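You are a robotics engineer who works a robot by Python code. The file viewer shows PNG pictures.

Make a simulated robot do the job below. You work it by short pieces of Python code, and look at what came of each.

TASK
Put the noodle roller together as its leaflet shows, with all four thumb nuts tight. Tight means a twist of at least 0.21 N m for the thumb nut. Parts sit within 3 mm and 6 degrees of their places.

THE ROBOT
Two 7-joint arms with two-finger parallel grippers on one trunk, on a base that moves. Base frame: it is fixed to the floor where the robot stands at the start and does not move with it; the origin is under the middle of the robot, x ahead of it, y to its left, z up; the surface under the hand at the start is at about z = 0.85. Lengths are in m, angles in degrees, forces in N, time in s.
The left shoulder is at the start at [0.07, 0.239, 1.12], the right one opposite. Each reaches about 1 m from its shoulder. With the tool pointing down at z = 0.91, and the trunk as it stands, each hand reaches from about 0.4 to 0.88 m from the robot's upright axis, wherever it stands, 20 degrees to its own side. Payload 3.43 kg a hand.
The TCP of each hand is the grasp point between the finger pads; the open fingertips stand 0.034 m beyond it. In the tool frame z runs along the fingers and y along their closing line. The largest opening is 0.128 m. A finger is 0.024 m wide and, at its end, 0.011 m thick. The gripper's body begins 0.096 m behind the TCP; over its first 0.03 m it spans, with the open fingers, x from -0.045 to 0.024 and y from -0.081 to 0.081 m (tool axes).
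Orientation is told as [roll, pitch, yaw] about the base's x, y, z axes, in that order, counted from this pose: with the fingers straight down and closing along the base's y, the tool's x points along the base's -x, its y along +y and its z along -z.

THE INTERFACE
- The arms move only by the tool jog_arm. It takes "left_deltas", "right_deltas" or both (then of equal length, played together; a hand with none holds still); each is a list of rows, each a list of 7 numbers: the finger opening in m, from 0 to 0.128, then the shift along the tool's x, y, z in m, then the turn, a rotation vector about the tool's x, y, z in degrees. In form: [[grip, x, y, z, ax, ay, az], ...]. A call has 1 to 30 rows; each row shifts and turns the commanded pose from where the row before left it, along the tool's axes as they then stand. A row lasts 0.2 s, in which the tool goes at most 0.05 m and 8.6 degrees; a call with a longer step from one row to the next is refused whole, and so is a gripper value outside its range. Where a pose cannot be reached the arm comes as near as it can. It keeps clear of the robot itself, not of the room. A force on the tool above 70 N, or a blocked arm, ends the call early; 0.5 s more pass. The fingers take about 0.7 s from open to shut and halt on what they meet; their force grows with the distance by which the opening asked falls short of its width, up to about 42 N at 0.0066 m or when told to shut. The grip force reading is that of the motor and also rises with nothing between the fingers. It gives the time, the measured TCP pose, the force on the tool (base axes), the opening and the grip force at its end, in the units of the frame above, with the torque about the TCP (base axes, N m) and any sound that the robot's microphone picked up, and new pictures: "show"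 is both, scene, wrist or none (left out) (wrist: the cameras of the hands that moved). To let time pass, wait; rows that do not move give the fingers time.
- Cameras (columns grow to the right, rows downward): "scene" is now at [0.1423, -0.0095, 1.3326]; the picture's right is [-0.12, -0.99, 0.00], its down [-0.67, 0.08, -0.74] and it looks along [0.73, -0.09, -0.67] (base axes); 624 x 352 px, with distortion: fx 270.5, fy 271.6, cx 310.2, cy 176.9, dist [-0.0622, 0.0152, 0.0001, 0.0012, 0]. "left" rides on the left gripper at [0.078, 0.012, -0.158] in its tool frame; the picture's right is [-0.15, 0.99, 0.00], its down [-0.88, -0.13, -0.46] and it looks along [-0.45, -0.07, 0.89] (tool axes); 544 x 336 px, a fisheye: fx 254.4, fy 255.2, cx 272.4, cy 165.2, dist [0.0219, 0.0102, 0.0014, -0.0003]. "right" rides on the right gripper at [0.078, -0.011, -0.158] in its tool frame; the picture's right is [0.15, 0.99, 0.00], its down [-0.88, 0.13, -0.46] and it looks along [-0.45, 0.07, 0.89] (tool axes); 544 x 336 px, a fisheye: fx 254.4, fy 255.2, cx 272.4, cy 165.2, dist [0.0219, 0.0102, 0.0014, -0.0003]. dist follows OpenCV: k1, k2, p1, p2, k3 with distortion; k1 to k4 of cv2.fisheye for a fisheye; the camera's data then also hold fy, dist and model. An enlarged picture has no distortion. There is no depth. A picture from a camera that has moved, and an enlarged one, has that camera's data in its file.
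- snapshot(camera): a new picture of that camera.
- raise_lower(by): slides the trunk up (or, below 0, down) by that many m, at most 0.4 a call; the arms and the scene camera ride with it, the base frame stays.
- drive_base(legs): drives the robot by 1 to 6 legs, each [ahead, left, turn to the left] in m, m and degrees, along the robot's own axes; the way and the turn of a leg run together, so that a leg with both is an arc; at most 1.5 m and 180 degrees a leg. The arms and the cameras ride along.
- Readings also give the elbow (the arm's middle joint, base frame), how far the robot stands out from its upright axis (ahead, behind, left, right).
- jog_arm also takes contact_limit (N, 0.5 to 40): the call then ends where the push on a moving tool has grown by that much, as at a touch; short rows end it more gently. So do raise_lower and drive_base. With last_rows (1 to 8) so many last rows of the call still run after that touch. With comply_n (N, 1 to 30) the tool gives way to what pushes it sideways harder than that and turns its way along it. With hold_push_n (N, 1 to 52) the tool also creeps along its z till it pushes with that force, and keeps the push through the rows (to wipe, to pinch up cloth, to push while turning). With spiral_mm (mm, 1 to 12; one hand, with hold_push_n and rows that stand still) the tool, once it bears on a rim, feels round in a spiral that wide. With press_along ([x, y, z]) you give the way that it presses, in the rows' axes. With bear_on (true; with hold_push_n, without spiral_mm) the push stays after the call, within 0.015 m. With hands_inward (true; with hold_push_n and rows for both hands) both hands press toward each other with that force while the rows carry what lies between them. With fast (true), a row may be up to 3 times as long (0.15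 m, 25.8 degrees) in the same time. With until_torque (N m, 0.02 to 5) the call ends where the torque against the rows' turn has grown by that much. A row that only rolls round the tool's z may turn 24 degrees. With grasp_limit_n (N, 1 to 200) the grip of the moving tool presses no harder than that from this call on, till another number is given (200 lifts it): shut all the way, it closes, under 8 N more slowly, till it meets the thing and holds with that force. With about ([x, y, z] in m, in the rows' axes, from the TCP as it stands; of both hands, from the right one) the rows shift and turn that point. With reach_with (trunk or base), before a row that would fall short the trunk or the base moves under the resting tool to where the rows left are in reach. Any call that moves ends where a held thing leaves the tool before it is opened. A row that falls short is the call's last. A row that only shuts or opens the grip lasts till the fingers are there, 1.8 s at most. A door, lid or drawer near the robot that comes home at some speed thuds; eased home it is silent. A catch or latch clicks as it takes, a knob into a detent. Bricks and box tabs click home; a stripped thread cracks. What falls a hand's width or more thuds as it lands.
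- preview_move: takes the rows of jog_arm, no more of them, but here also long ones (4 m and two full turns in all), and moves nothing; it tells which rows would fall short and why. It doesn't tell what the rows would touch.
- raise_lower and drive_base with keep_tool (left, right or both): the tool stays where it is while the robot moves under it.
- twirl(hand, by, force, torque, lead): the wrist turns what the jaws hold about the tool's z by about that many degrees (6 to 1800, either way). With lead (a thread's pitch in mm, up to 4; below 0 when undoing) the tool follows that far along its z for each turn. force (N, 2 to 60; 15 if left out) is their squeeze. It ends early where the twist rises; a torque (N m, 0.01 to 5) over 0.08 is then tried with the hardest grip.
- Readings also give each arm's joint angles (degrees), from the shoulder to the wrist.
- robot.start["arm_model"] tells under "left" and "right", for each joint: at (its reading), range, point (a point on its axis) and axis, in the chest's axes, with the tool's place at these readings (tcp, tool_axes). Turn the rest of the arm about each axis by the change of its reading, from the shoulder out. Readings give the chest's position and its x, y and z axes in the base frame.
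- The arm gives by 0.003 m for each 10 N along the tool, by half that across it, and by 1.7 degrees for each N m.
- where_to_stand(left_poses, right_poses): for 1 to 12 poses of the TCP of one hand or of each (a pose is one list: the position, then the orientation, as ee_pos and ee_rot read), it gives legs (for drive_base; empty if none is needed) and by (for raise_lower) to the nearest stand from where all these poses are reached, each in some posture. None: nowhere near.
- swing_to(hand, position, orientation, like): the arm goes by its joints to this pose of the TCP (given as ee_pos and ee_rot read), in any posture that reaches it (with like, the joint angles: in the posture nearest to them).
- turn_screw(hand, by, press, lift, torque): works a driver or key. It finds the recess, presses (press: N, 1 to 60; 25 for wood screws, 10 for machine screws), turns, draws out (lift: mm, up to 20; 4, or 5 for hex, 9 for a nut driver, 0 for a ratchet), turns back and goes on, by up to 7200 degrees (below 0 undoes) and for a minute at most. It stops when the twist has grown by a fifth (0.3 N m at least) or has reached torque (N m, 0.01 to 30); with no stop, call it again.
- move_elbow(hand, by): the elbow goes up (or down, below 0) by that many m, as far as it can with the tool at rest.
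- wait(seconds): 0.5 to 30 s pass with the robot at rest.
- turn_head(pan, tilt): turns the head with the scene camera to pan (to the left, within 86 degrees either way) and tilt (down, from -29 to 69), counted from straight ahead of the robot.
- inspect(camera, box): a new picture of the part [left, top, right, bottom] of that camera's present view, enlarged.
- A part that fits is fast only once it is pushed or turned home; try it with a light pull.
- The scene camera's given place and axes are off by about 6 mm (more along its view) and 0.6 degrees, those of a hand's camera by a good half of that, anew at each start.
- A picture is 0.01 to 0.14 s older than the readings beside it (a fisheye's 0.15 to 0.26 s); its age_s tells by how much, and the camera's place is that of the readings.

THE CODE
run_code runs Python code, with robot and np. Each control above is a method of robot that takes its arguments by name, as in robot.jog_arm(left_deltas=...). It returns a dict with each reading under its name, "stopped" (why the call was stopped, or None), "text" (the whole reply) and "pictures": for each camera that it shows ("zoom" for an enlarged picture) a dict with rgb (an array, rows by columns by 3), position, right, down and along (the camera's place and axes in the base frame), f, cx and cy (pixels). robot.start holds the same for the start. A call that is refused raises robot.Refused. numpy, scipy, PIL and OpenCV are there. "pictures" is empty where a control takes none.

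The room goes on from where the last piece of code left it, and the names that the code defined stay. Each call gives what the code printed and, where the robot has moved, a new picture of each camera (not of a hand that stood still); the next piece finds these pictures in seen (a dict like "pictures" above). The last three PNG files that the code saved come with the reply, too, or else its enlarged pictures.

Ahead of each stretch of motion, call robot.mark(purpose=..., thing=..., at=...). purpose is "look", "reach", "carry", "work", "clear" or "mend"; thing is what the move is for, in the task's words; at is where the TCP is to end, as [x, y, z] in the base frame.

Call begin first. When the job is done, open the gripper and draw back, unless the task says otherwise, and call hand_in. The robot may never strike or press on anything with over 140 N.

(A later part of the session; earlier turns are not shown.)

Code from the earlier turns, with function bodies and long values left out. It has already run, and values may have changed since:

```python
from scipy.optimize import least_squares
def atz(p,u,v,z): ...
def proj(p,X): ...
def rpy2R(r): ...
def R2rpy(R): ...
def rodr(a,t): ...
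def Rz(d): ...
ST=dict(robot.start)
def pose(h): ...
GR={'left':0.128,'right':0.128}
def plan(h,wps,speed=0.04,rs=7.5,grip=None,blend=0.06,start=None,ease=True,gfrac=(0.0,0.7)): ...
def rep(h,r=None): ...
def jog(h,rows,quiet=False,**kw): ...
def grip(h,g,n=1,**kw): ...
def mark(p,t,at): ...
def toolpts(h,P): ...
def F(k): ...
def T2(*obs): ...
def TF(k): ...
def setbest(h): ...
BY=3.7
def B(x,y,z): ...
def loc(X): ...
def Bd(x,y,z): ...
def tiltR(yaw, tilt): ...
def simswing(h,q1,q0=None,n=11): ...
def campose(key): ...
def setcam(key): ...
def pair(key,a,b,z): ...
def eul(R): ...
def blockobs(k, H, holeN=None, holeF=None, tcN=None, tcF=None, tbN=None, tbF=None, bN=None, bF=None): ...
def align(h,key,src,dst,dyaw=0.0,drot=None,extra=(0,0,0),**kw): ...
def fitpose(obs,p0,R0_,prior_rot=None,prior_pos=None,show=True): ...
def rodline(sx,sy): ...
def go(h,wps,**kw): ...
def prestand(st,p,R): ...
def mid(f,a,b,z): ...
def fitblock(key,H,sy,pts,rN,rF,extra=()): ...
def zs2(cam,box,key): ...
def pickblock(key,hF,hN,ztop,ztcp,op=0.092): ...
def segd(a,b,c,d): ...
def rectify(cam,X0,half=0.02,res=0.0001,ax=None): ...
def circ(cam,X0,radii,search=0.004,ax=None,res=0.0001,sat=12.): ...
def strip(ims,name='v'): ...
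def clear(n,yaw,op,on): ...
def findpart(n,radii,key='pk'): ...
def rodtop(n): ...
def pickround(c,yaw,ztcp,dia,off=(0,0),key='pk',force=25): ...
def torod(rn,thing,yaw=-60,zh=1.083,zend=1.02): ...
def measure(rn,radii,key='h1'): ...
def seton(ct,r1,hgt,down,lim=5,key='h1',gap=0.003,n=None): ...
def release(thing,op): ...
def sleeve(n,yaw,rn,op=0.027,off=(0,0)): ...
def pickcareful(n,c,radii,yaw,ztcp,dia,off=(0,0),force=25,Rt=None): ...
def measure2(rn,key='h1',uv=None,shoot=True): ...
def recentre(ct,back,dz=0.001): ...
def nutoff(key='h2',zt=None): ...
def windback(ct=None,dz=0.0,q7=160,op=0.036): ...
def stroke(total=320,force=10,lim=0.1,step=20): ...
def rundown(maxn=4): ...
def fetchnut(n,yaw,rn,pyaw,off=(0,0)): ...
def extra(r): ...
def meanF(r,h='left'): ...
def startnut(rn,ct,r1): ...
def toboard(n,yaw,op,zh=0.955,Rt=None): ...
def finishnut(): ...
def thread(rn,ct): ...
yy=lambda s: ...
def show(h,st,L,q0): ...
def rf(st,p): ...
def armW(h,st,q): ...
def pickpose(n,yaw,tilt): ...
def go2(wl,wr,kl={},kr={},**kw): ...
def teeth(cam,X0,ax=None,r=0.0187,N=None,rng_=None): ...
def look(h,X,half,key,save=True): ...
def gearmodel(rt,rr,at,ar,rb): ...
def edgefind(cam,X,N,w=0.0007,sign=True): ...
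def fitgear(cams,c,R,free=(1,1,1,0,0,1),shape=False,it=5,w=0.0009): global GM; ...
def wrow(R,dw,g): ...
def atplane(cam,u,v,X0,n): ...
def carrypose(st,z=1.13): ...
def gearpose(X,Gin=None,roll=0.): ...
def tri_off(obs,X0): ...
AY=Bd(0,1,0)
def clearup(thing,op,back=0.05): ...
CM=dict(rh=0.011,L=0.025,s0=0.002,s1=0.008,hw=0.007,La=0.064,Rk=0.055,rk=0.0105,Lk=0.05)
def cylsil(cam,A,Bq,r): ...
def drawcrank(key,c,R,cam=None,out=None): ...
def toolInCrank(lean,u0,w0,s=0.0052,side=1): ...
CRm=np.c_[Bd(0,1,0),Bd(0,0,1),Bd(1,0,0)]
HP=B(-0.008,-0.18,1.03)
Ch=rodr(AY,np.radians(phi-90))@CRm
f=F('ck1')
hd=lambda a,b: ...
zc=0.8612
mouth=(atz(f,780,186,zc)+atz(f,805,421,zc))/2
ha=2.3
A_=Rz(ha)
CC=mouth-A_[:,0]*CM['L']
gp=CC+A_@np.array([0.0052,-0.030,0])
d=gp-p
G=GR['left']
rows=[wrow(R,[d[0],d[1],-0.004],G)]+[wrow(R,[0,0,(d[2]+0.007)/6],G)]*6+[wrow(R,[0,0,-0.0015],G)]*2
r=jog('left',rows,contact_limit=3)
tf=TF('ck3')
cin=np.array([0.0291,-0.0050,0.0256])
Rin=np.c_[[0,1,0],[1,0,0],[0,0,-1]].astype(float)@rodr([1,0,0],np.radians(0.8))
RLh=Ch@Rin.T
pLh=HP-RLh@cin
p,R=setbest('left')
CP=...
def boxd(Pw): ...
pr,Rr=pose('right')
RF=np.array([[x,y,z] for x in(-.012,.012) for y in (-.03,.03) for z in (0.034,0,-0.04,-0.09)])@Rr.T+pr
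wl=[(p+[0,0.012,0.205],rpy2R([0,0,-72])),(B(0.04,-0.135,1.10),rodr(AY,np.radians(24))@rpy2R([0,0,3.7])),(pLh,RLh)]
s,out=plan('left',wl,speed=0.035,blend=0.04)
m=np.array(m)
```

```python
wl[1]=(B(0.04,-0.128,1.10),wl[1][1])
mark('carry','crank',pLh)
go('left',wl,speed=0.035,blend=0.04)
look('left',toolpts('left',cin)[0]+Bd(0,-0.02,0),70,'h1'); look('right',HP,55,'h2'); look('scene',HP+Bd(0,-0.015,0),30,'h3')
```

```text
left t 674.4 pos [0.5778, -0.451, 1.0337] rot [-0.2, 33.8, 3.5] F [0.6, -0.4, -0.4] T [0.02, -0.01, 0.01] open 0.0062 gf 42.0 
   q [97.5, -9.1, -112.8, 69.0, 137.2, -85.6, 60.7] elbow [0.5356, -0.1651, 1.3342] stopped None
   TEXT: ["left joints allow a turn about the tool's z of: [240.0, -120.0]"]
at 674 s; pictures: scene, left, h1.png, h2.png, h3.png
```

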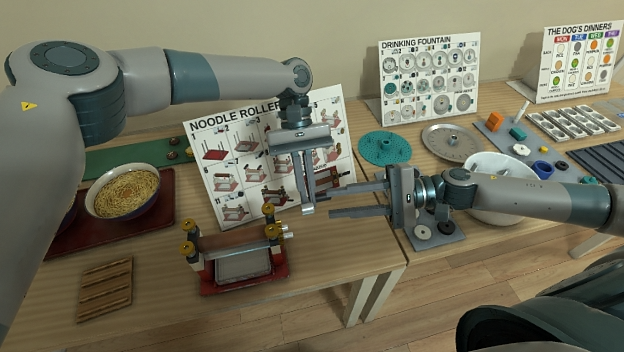

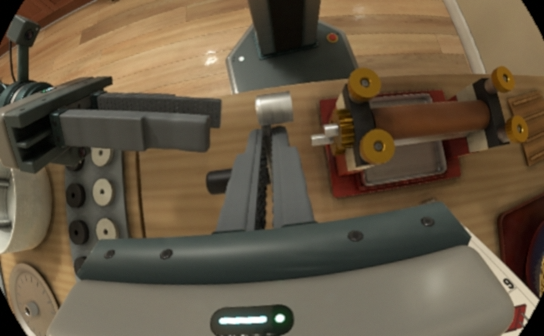

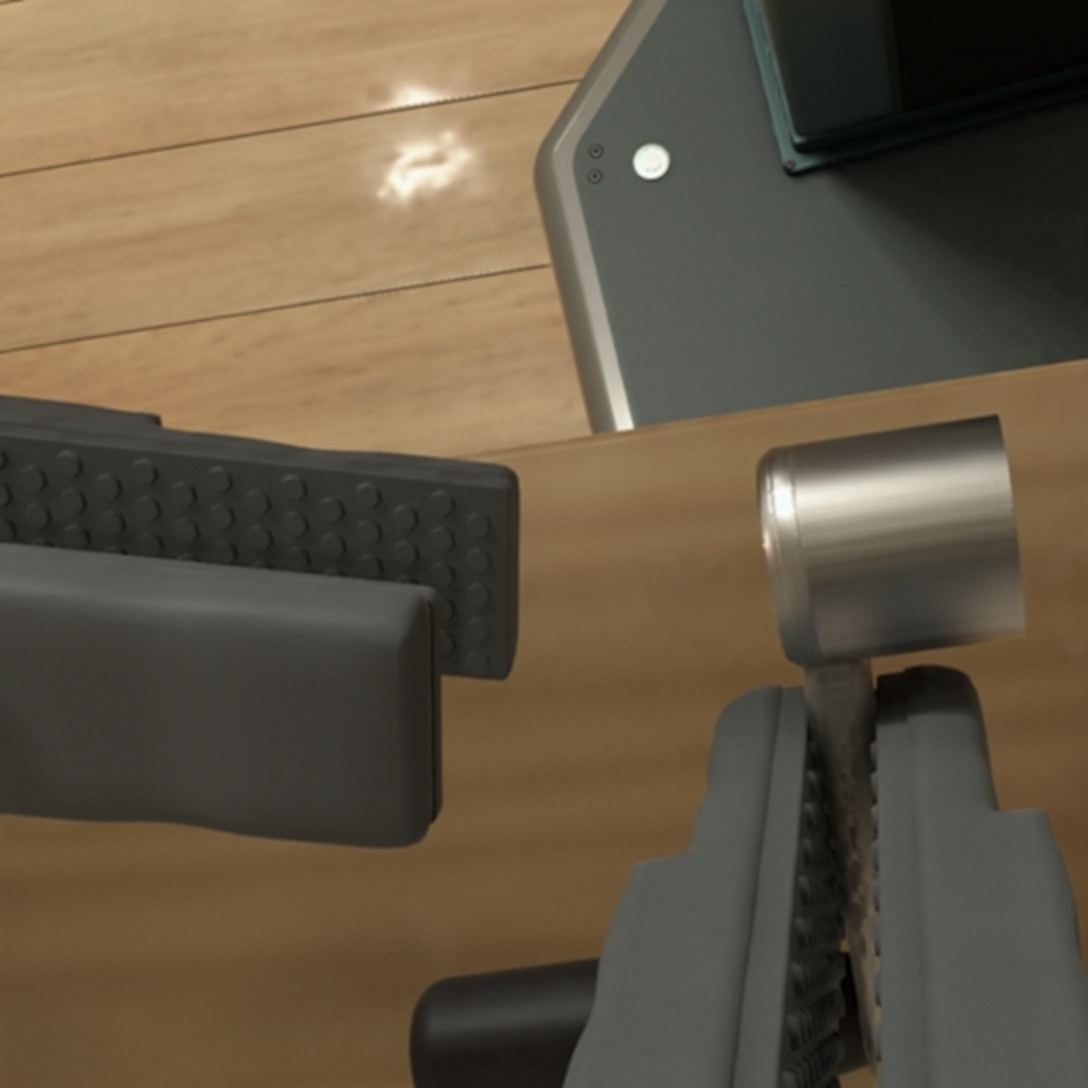

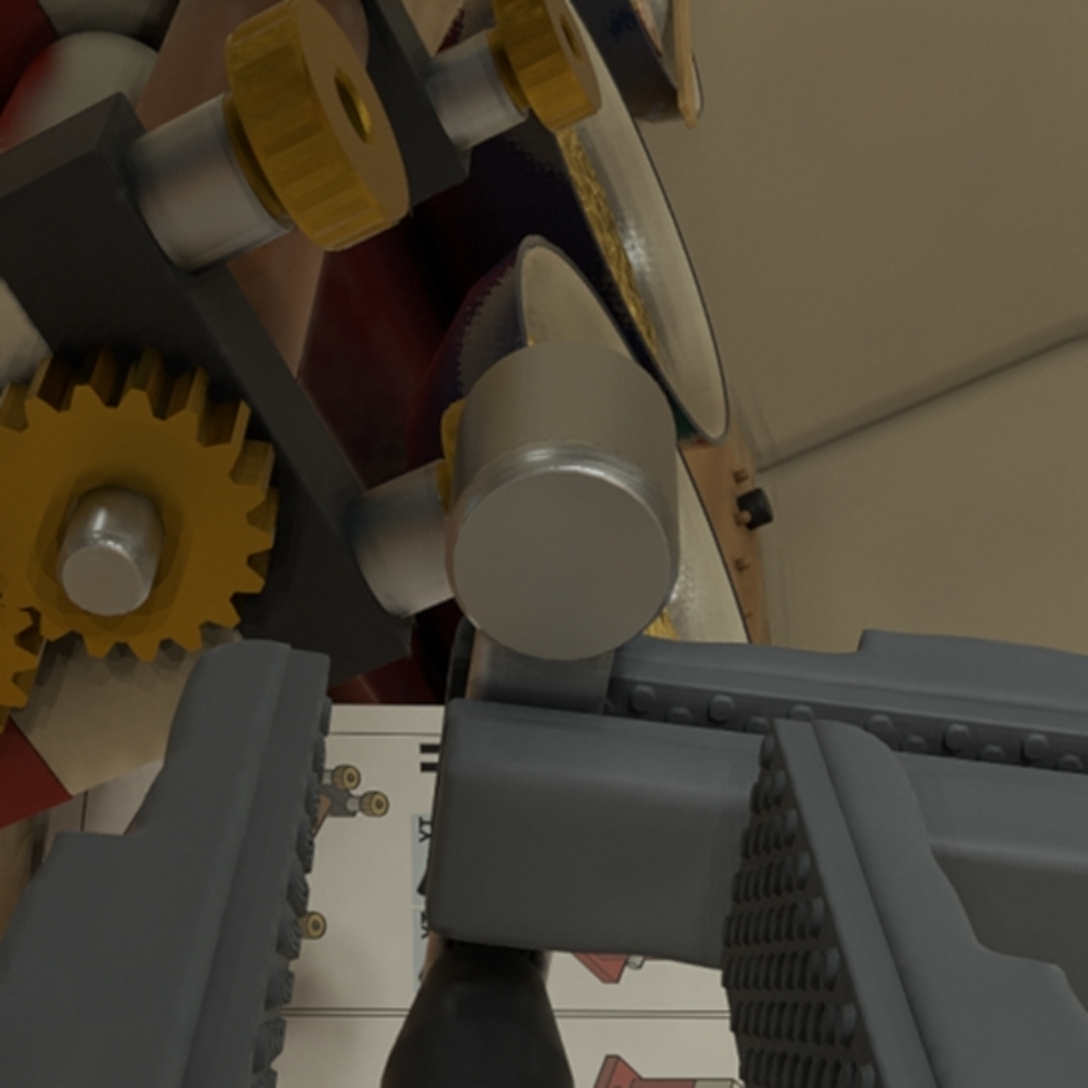

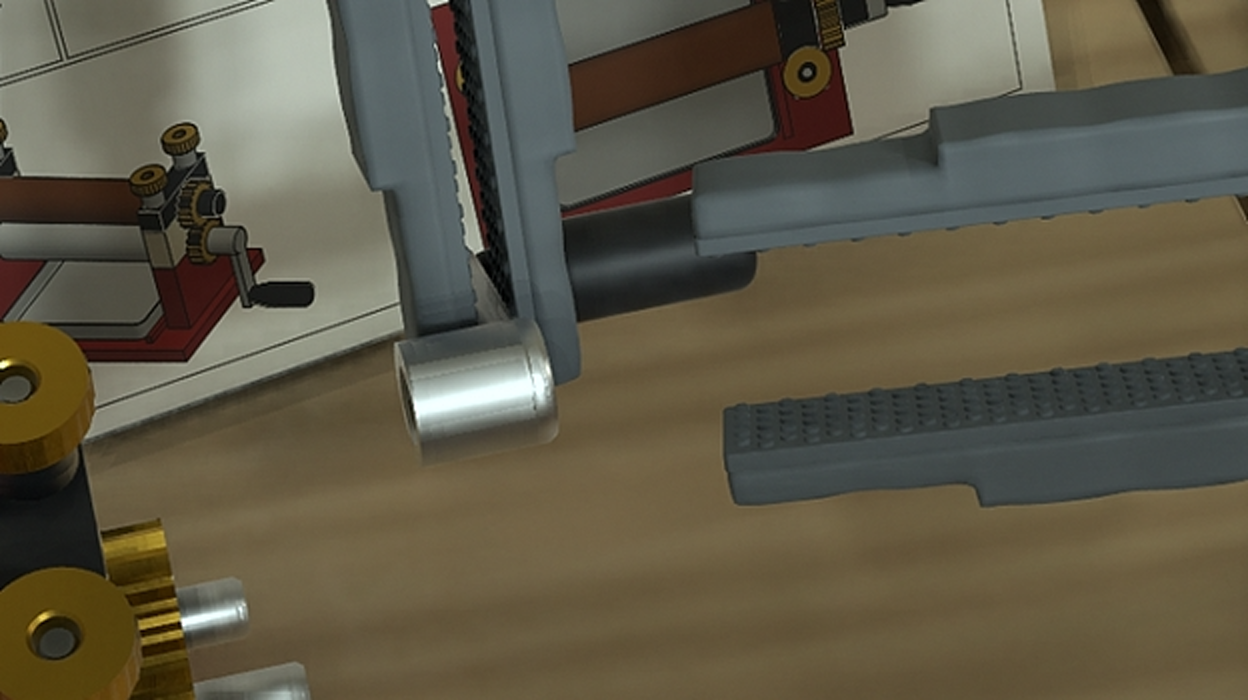

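```python
pl,Rl=campose('h1'); pr,Rr=campose('h2'); Hc=pl+Rl@cin; HR=Rl@Rin
print('by left',loc(Hc),'in right tool',Rr.T@(Hc-pr),(Rr.T@HR).round(3))
X,e=T2(('h1',772,555),('h2',562,563)); print('tri',loc(X),e,Rr.T@(X-pr))
X2,e=T2(('h3',549,385),('h2',562,563)); print('tri s',loc(X2),e,Rr.T@(X2-pr))
c,sc,im=circ(F('h2'),X,[0.0102],search=0.002,ax=np.c_[HR[:,1],HR[:,2],HR[:,0]]); print(loc(c),sc,Rr.T@(c-pr))
for r_ in (0.0096,0.0099,0.0102,0.0105): print(r_,circ(F('h2'),X,[r_],search=0.002,ax=np.c_[HR[:,1],HR[:,2],HR[:,0]])[1])
drawcrank('h1',Hc,HR,out='a'); drawcrank('h2',c,HR,out='b')
```

```text
by left [-0.0093 -0.18    1.0281] in right tool [ 0.0125 -0.0019  0.0631] [[ 0.249  0.968  0.006]
 [ 0.    -0.006  1.   ]
 [ 0.968 -0.249 -0.002]]
tri [-0.0086 -0.1795  1.0316] [0.2, 0.2] [0.014  0.0013 0.0633]
tri s [-0.01   -0.1802  1.0313] [1.0, 1.0] [0.0148 0.0003 0.0624]
[-0.0083 -0.1795  1.0313] 2.3175439834594727 [0.0136 0.0012 0.0634]
0.0096 1.535457730293274
0.0099 1.6354339122772217
0.0102 2.3175439834594727
0.0105 2.285412073135376
at 674 s; pictures: a.png, b.png
```

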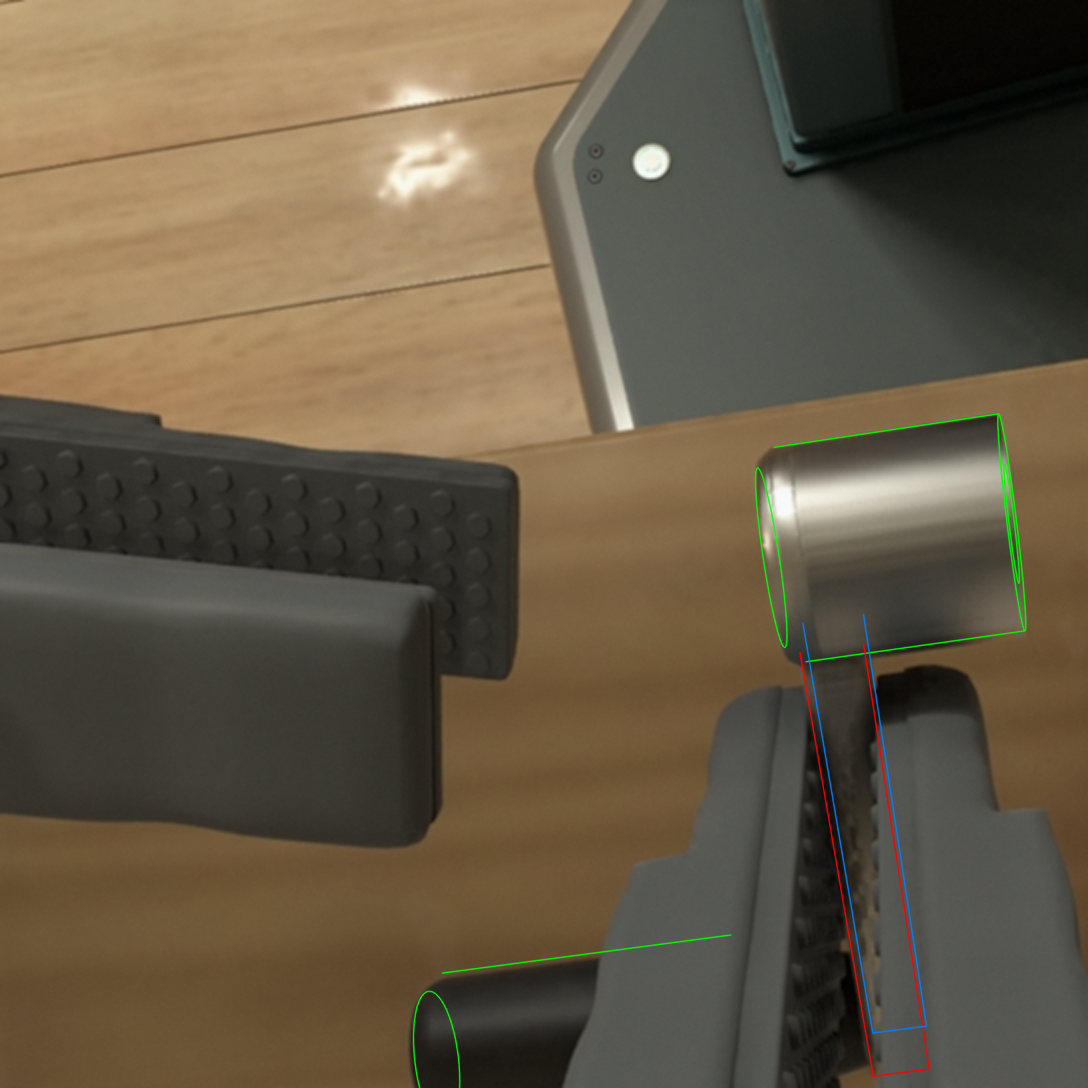

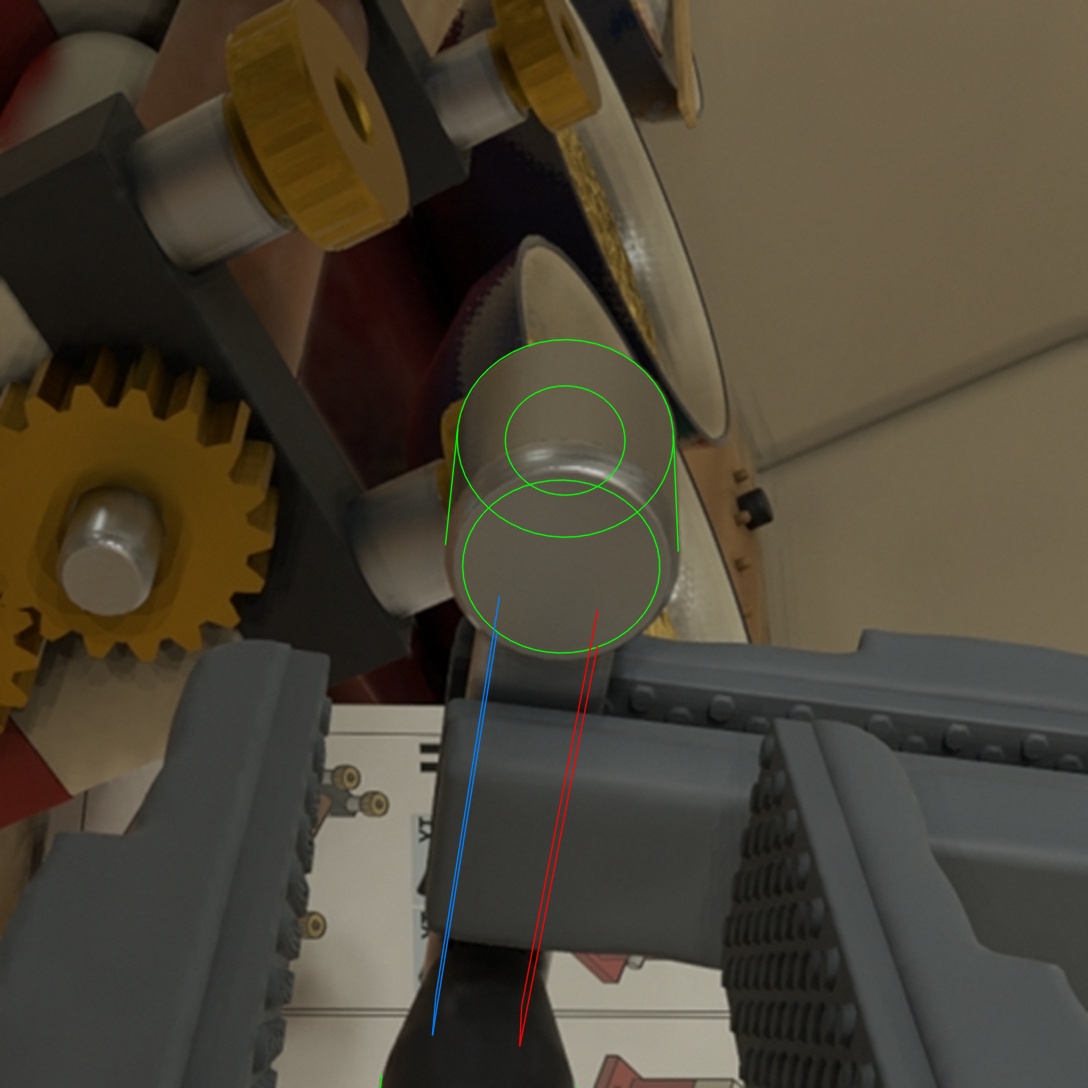

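```python
HOFF=np.array([-0.005,0,0.015]); h0=np.array([0.0137,0.0012,0.0633]); a_=np.array([0.249,0,0.968]); D=h0-HOFF; al=D@a_; lat=D-al*a_; print(al,lat)
pr,Rr=setcam('h2'); mark('reach','crank',pr+Rr@D)
G=0.034
rows=[[G]+[float(x) for x in lat/3+a_*0.004]+[0,0,0]]*3+[[G]+[float(x) for x in a_*(al-0.014)/8]+[0,0,0]]*8+[[G]+[float(x) for x in a_*0.002]+[0,0,0]]
r=jog('right',rows,contact_limit=3); rep('left')
look('left',Hc+Bd(0,0.005,0),45,'h4'); look('right',Hc+Bd(0,0.005,0),45,'h5')
```

```text
0.0514107 [ 0.0059  0.0012 -0.0015]
right t 677.2 pos [0.5336, -0.4729, 1.0371] rot [80.2, 33.4, -14.0] F [0.0, -0.6, 0.2] T [-0.02, -0.03, 0.0] open 0.034 gf 0.1 
   q [17.0, 69.9, -47.5, 131.5, -38.0, 16.2, -144.7] elbow [0.3295, -0.9891, 1.1354] stopped None
   TEXT: ["right joints allow a turn about the tool's z of: [360.0, -60.0]"]
left t 677.2 pos [0.5777, -0.4511, 1.0336] rot [0.1, 33.9, 3.5] F [0.2, -0.5, -1.3] T [0.0, 0.01, 0.0] open 0.0062 gf 41.8 
   q [97.7, -9.2, -112.7, 69.0, 137.3, -85.8, 60.9] elbow [0.5336, -0.166, 1.3327] stopped None
at 677 s; pictures: scene, right, h4.png, h5.png
```

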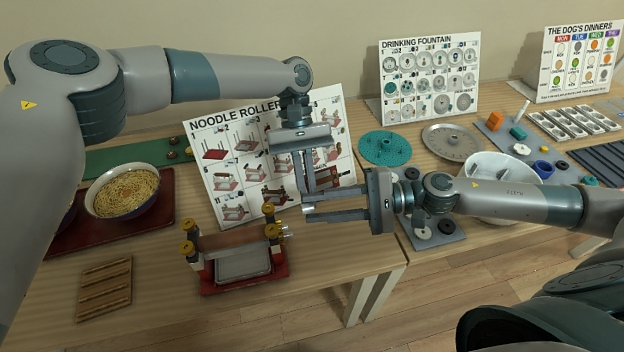

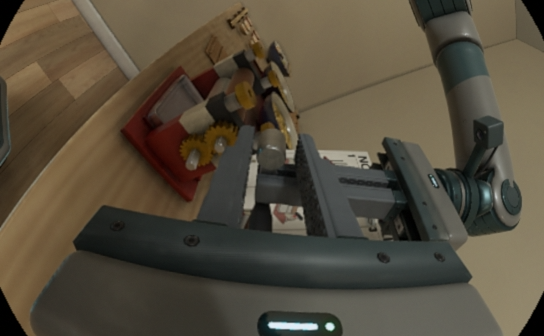

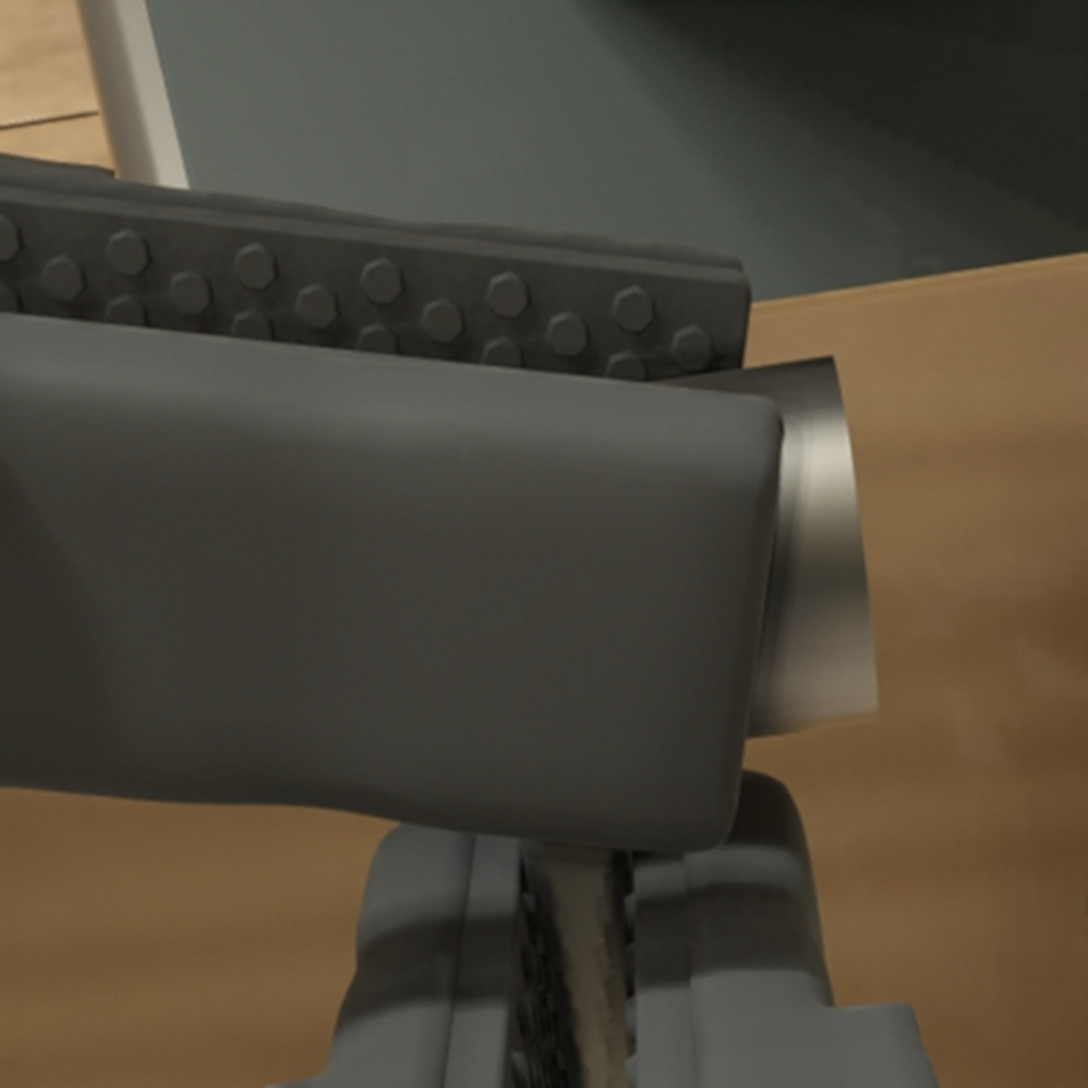

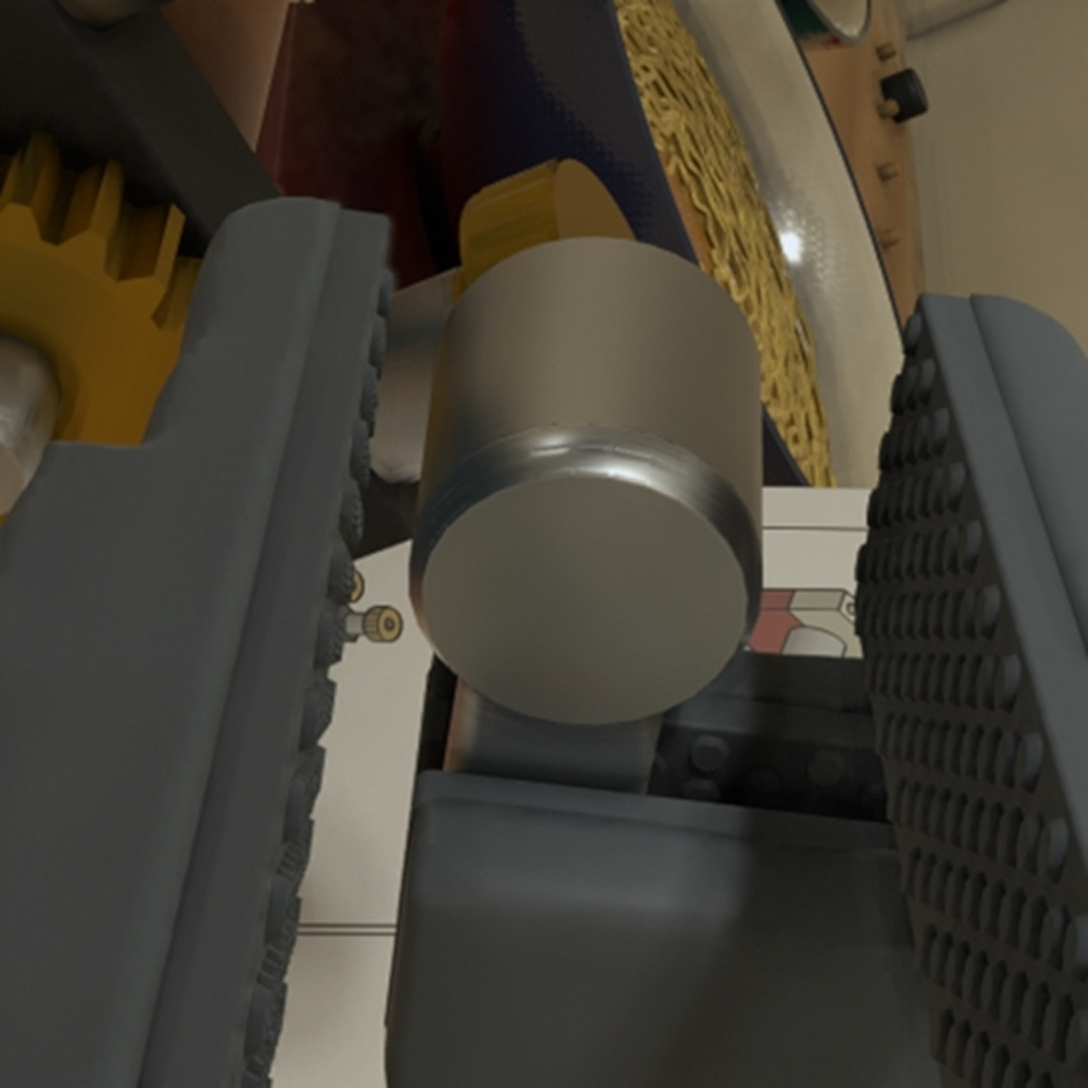

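```python
grip('right',0.0,grasp_limit_n=200); rep('left'); assert 0.019<ST['right_opening']<0.024
pl,Rl=setbest('left'); RB=tiltR(BY-90,15); HOV=B(0,0.125,1.075)
mark('clear','crank',HOV); grip('left',0.017,quiet=True)
wl=[(pl-Rl[:,2]*0.06,None),(B(0.03,-0.08,1.12),rodr(AY,np.radians(18))@rpy2R([0,0,-20])),(HOV,RB)]
go('left',wl,speed=0.035,blend=0.03,grip=0.03,gfrac=(0.4,0.9)); rep('right')
look('right',toolpts('right',HOFF+[0,0,0.005])[0],45,'h6'); look('scene',HP+Bd(0,-0.005,-0.015),30,'h7')
```

```text
right t 677.9 pos [0.5335, -0.4727, 1.0367] rot [80.0, 33.6, -14.0] F [-1.9, -0.7, 0.9] T [-0.02, 0.0, 0.01] open 0.0217 gf 42.0 
   q [17.3, 69.9, -47.8, 131.4, -38.1, 16.3, -144.4] elbow [0.3311, -0.9909, 1.137] stopped None
   TEXT: ["right joints allow a turn about the tool's z of: [360.0, -60.0]"]
left t 677.9 pos [0.5776, -0.4509, 1.0345] rot [0.0, 34.0, 3.6] F [2.4, 0.3, 1.6] T [0.0, 0.13, 0.03] open 0.0062 gf 42.0 
   q [97.6, -9.2, -112.7, 68.8, 137.4, -86.1, 60.8] elbow [0.5387, -0.166, 1.3325] stopped None
left t 682.7 pos [0.5273, -0.1556, 1.0762] rot [0.4, -15.1, -86.6] F [0.7, -0.6, 0.3] T [-0.02, 0.0, -0.05] open 0.03 gf 0.0 
   q [103.0, 47.6, -104.1, 126.2, 99.2, -66.9, -20.8] elbow [0.3575, 0.2018, 1.355] stopped None
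   TEXT: ["left joints allow a turn about the tool's z of: [150.0, -210.0]"]
right t 682.7 pos [0.5319, -0.4717, 1.0371] rot [80.0, 33.6, -14.0] F [-0.4, 0.1, -0.3] T [0.0, 0.06, 0.01] open 0.0217 gf 41.6 
   q [16.7, 69.6, -47.3, 131.1, -37.7, 16.7, -144.9] elbow [0.3309, -0.9889, 1.1361] stopped None
at 683 s; pictures: scene, right, left, h6.png, h7.png
```

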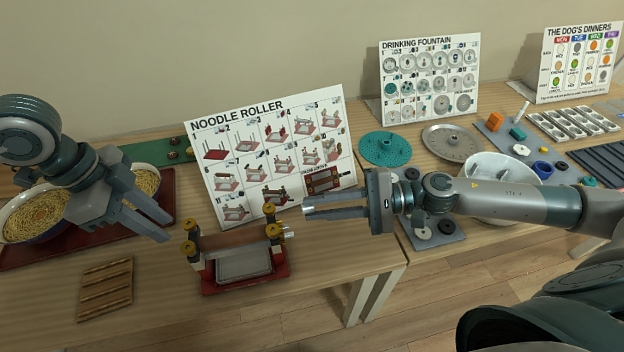

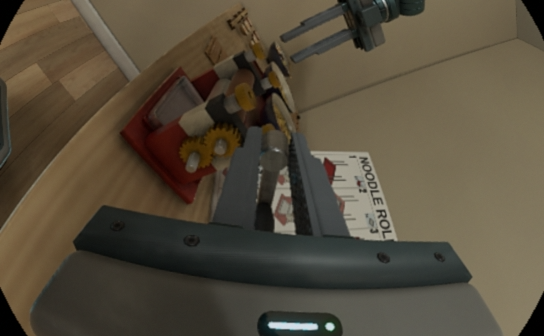

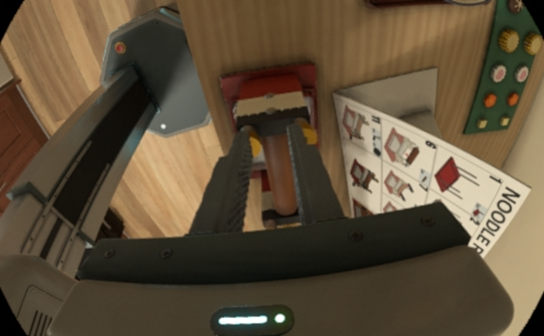

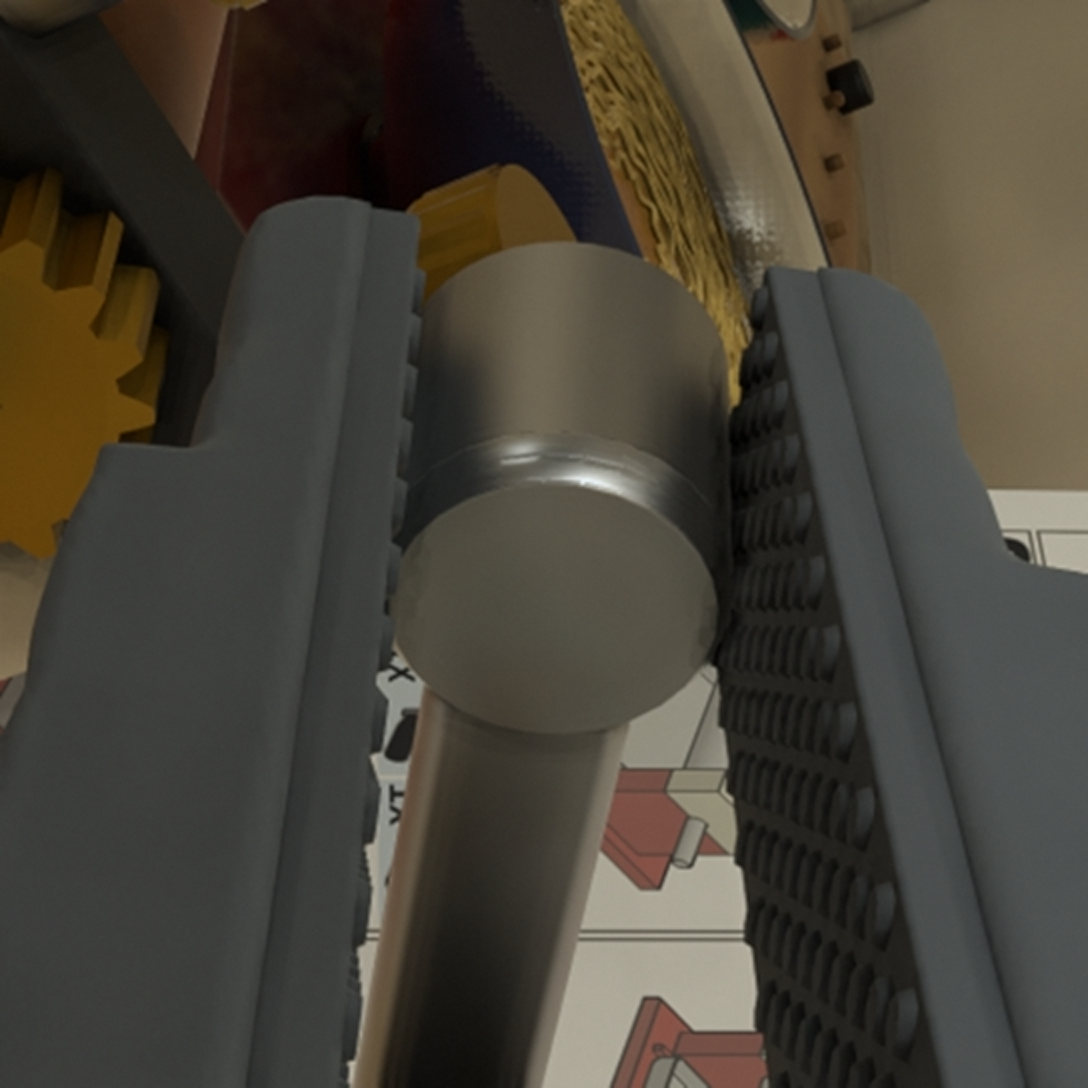

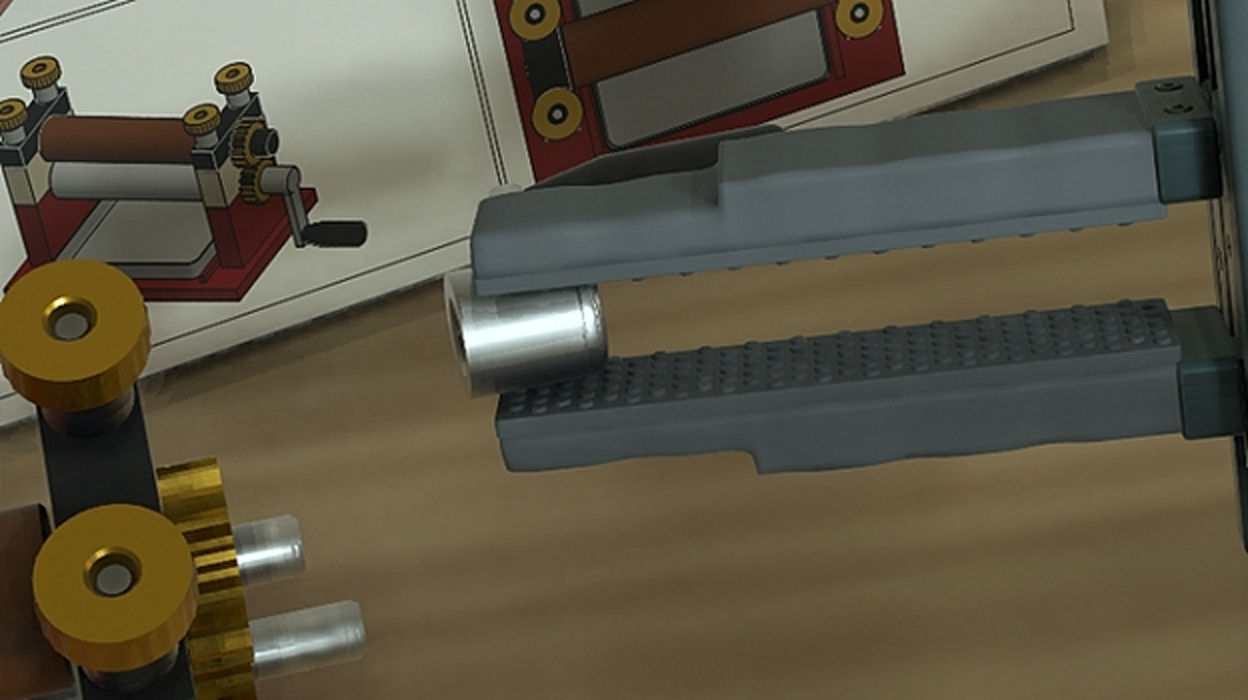

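```python
def fitcirc(cam,c,Rc,r,arc=(0,360),free=(1,1,1),w=0.0008,it=4):
    c=np.array(c,float); t=np.radians(np.linspace(arc[0],arc[1],90)); fr=np.array(free,bool)
    N=np.cos(t)[:,None]*Rc[:,1]+np.sin(t)[:,None]*Rc[:,2]; Tn=np.cross(Rc[:,0],N)
    for k in range(it):
        e,s_=edgefind(cam,c+r*N,N,w if k<2 else w*.6,sign=False)
        def f(y):
            x=np.zeros(3); x[fr]=y*1e-3; X=c+Rc@x+r*N; a=proj(cam,X); tt=proj(cam,X+1e-4*Tn)-a; tt/=np.linalg.norm(tt,axis=1)[:,None]; d=e-a
            return (tt[:,0]*d[:,1]-tt[:,1]*d[:,0])*np.clip(s_/np.percentile(s_,60),0,1)
        s=least_squares(f,np.zeros(fr.sum()),loss='cauchy',f_scale=0.7); x=np.zeros(3); x[fr]=s.x*1e-3; c=c+Rc@x
    return c,float(np.median(abs(s.fun)))
RinR=np.c_[[0.249,0,0.968],[0.968,0,-0.249],[0,1,0]]; RinR/=np.linalg.norm(RinR,axis=0)
tf=TF('h6'); c0=atplane(tf,556,605,HOFF,RinR[:,0]); print(c0)
for k,c_ in (('h2',np.array([0.0137,0.0012,0.0633])),('h5',atplane(TF('h5'),584,597,HOFF,RinR[:,0])),('h6',c0)):
    print(k,fitcirc(TF(k),c_,RinR,0.01025))
c,e=fitcirc(tf,c0,RinR,0.01025,free=(0,1,1)); m,e2=fitcirc(tf,c+RinR[:,0]*CM['L'],RinR,0.0112,arc=(-60,60),free=(0,1,1)); print(c,m,(m-c)/CM['L'],e,e2)
arm=[atplane(tf,*uv,c+RinR[:,0]*0.002,RinR[:,0]) for uv in ((424,690),(357,1085),(628,725),(543,1085))]; print([(RinR.T@(a-c)).round(4) for a in arm])
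CM['hw']=0.0068; drawcrank('h6',c,RinR,cam=tf,out='a')
pr,Rr=campose('h6'); drawcrank('h7',pr+Rr@c,Rr@RinR,out='b')
```

```text
[-0.0063  0.0001  0.0153]
h2 (array([0.0141, 0.0011, 0.0619]), 0.41325371690811774)
h5 (array([-0.0051, -0.0023,  0.0144]), 0.3037047389447003)
h6 (array([-0.0055, -0.0003,  0.0126]), 0.3066046882377765)
[-0.0068  0.0001  0.0155] [-0.0005  0.      0.0403] [ 0.2469 -0.0038  0.969 ] 0.8802163594298091 0.46541744781369543
[array([ 0.002 , -0.0098, -0.0073]), array([ 0.002 , -0.05  , -0.0075]), array([ 0.002 , -0.0106,  0.0064]), array([ 0.002 , -0.0475,  0.0062])]
at 683 s; pictures: a.png, b.png
```

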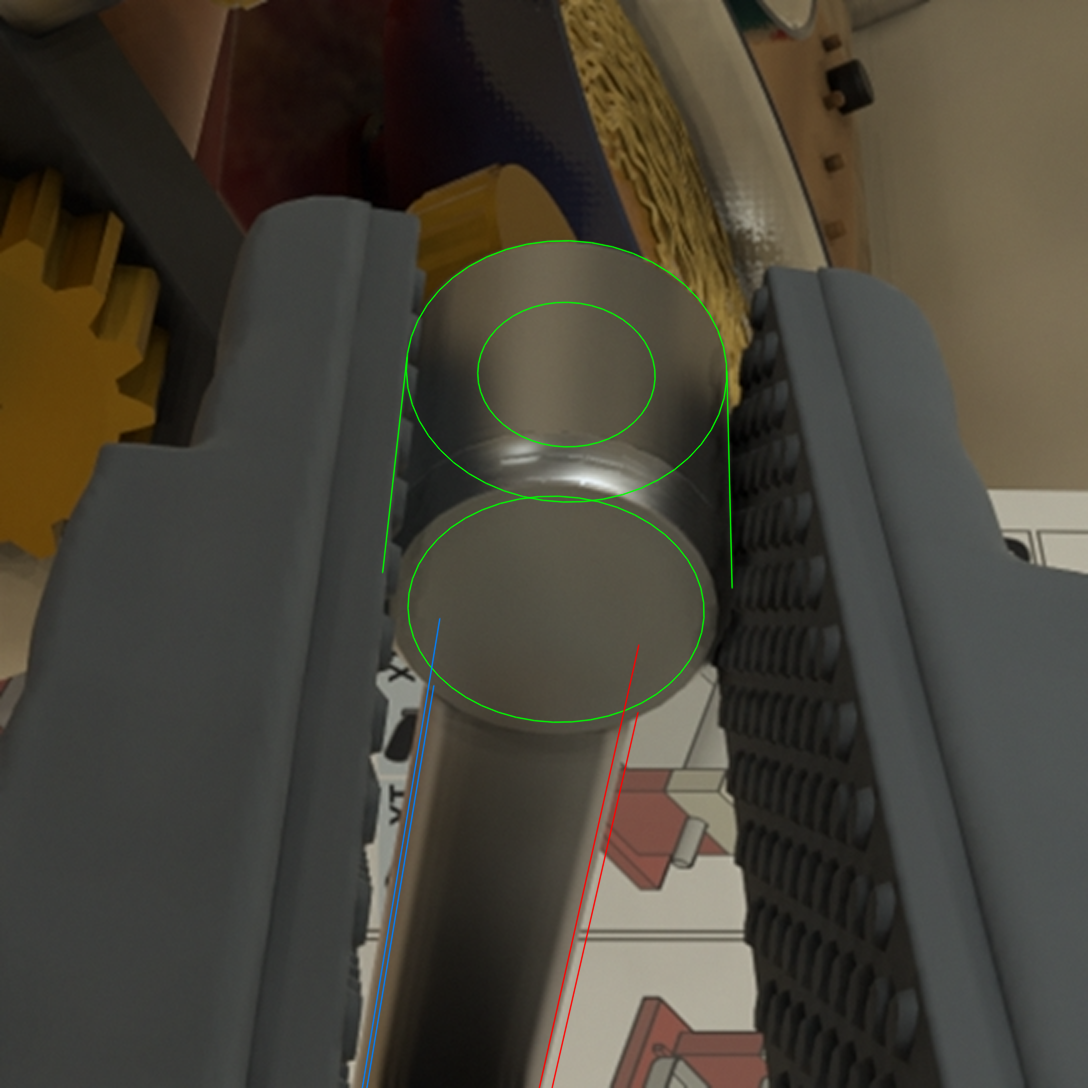

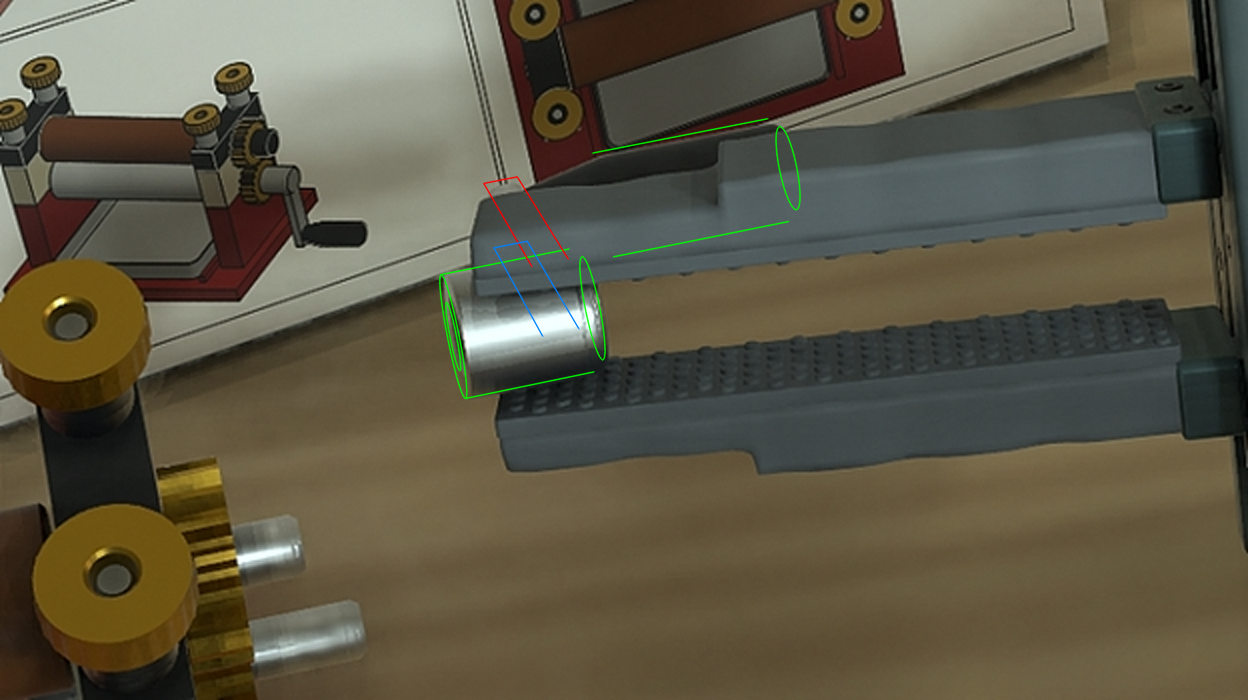

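```python
CIN=np.array([-0.0064,0,0.0147]); Rc=CRm@RinR.T; print(R2rpy(Rc))
tp=B(0.0005,-0.1324-0.028-CM['L'],0.9265)-Rc@CIN
mark('carry','crank',tp+AY*0.052); p,R=setbest('right')
go('right',[(tp+Bd(0,-0.004,0.03),Rc),(tp,Rc)],speed=0.02,rs=6,blend=0.02)
look('right',B(0,-0.15,0.93),55,'k1'); look('scene',B(0,-0.165,0.91),28,'k2'); print(campose('k1')[0],R2rpy(campose('k1')[1]))
```

```text
[ -0.      75.5745 -86.3   ]
right t 685.8 pos [0.5496, -0.4774, 0.9355] rot [-0.3, 75.6, -86.5] F [1.1, -0.1, -0.1] T [0.04, 0.02, 0.01] open 0.0217 gf 41.6 
   q [34.0, 64.8, -69.5, 113.3, -30.8, 32.5, -103.0] elbow [0.3814, -0.9636, 1.1246] stopped None
   TEXT: ["right joints allow a turn about the tool's z of: [340.0, -100.0]"]
[ 0.5507 -0.4775  0.935 ] [  0.1507  75.4909 -86.1935]
at 686 s; pictures: scene, right, k1.png, k2.png
```

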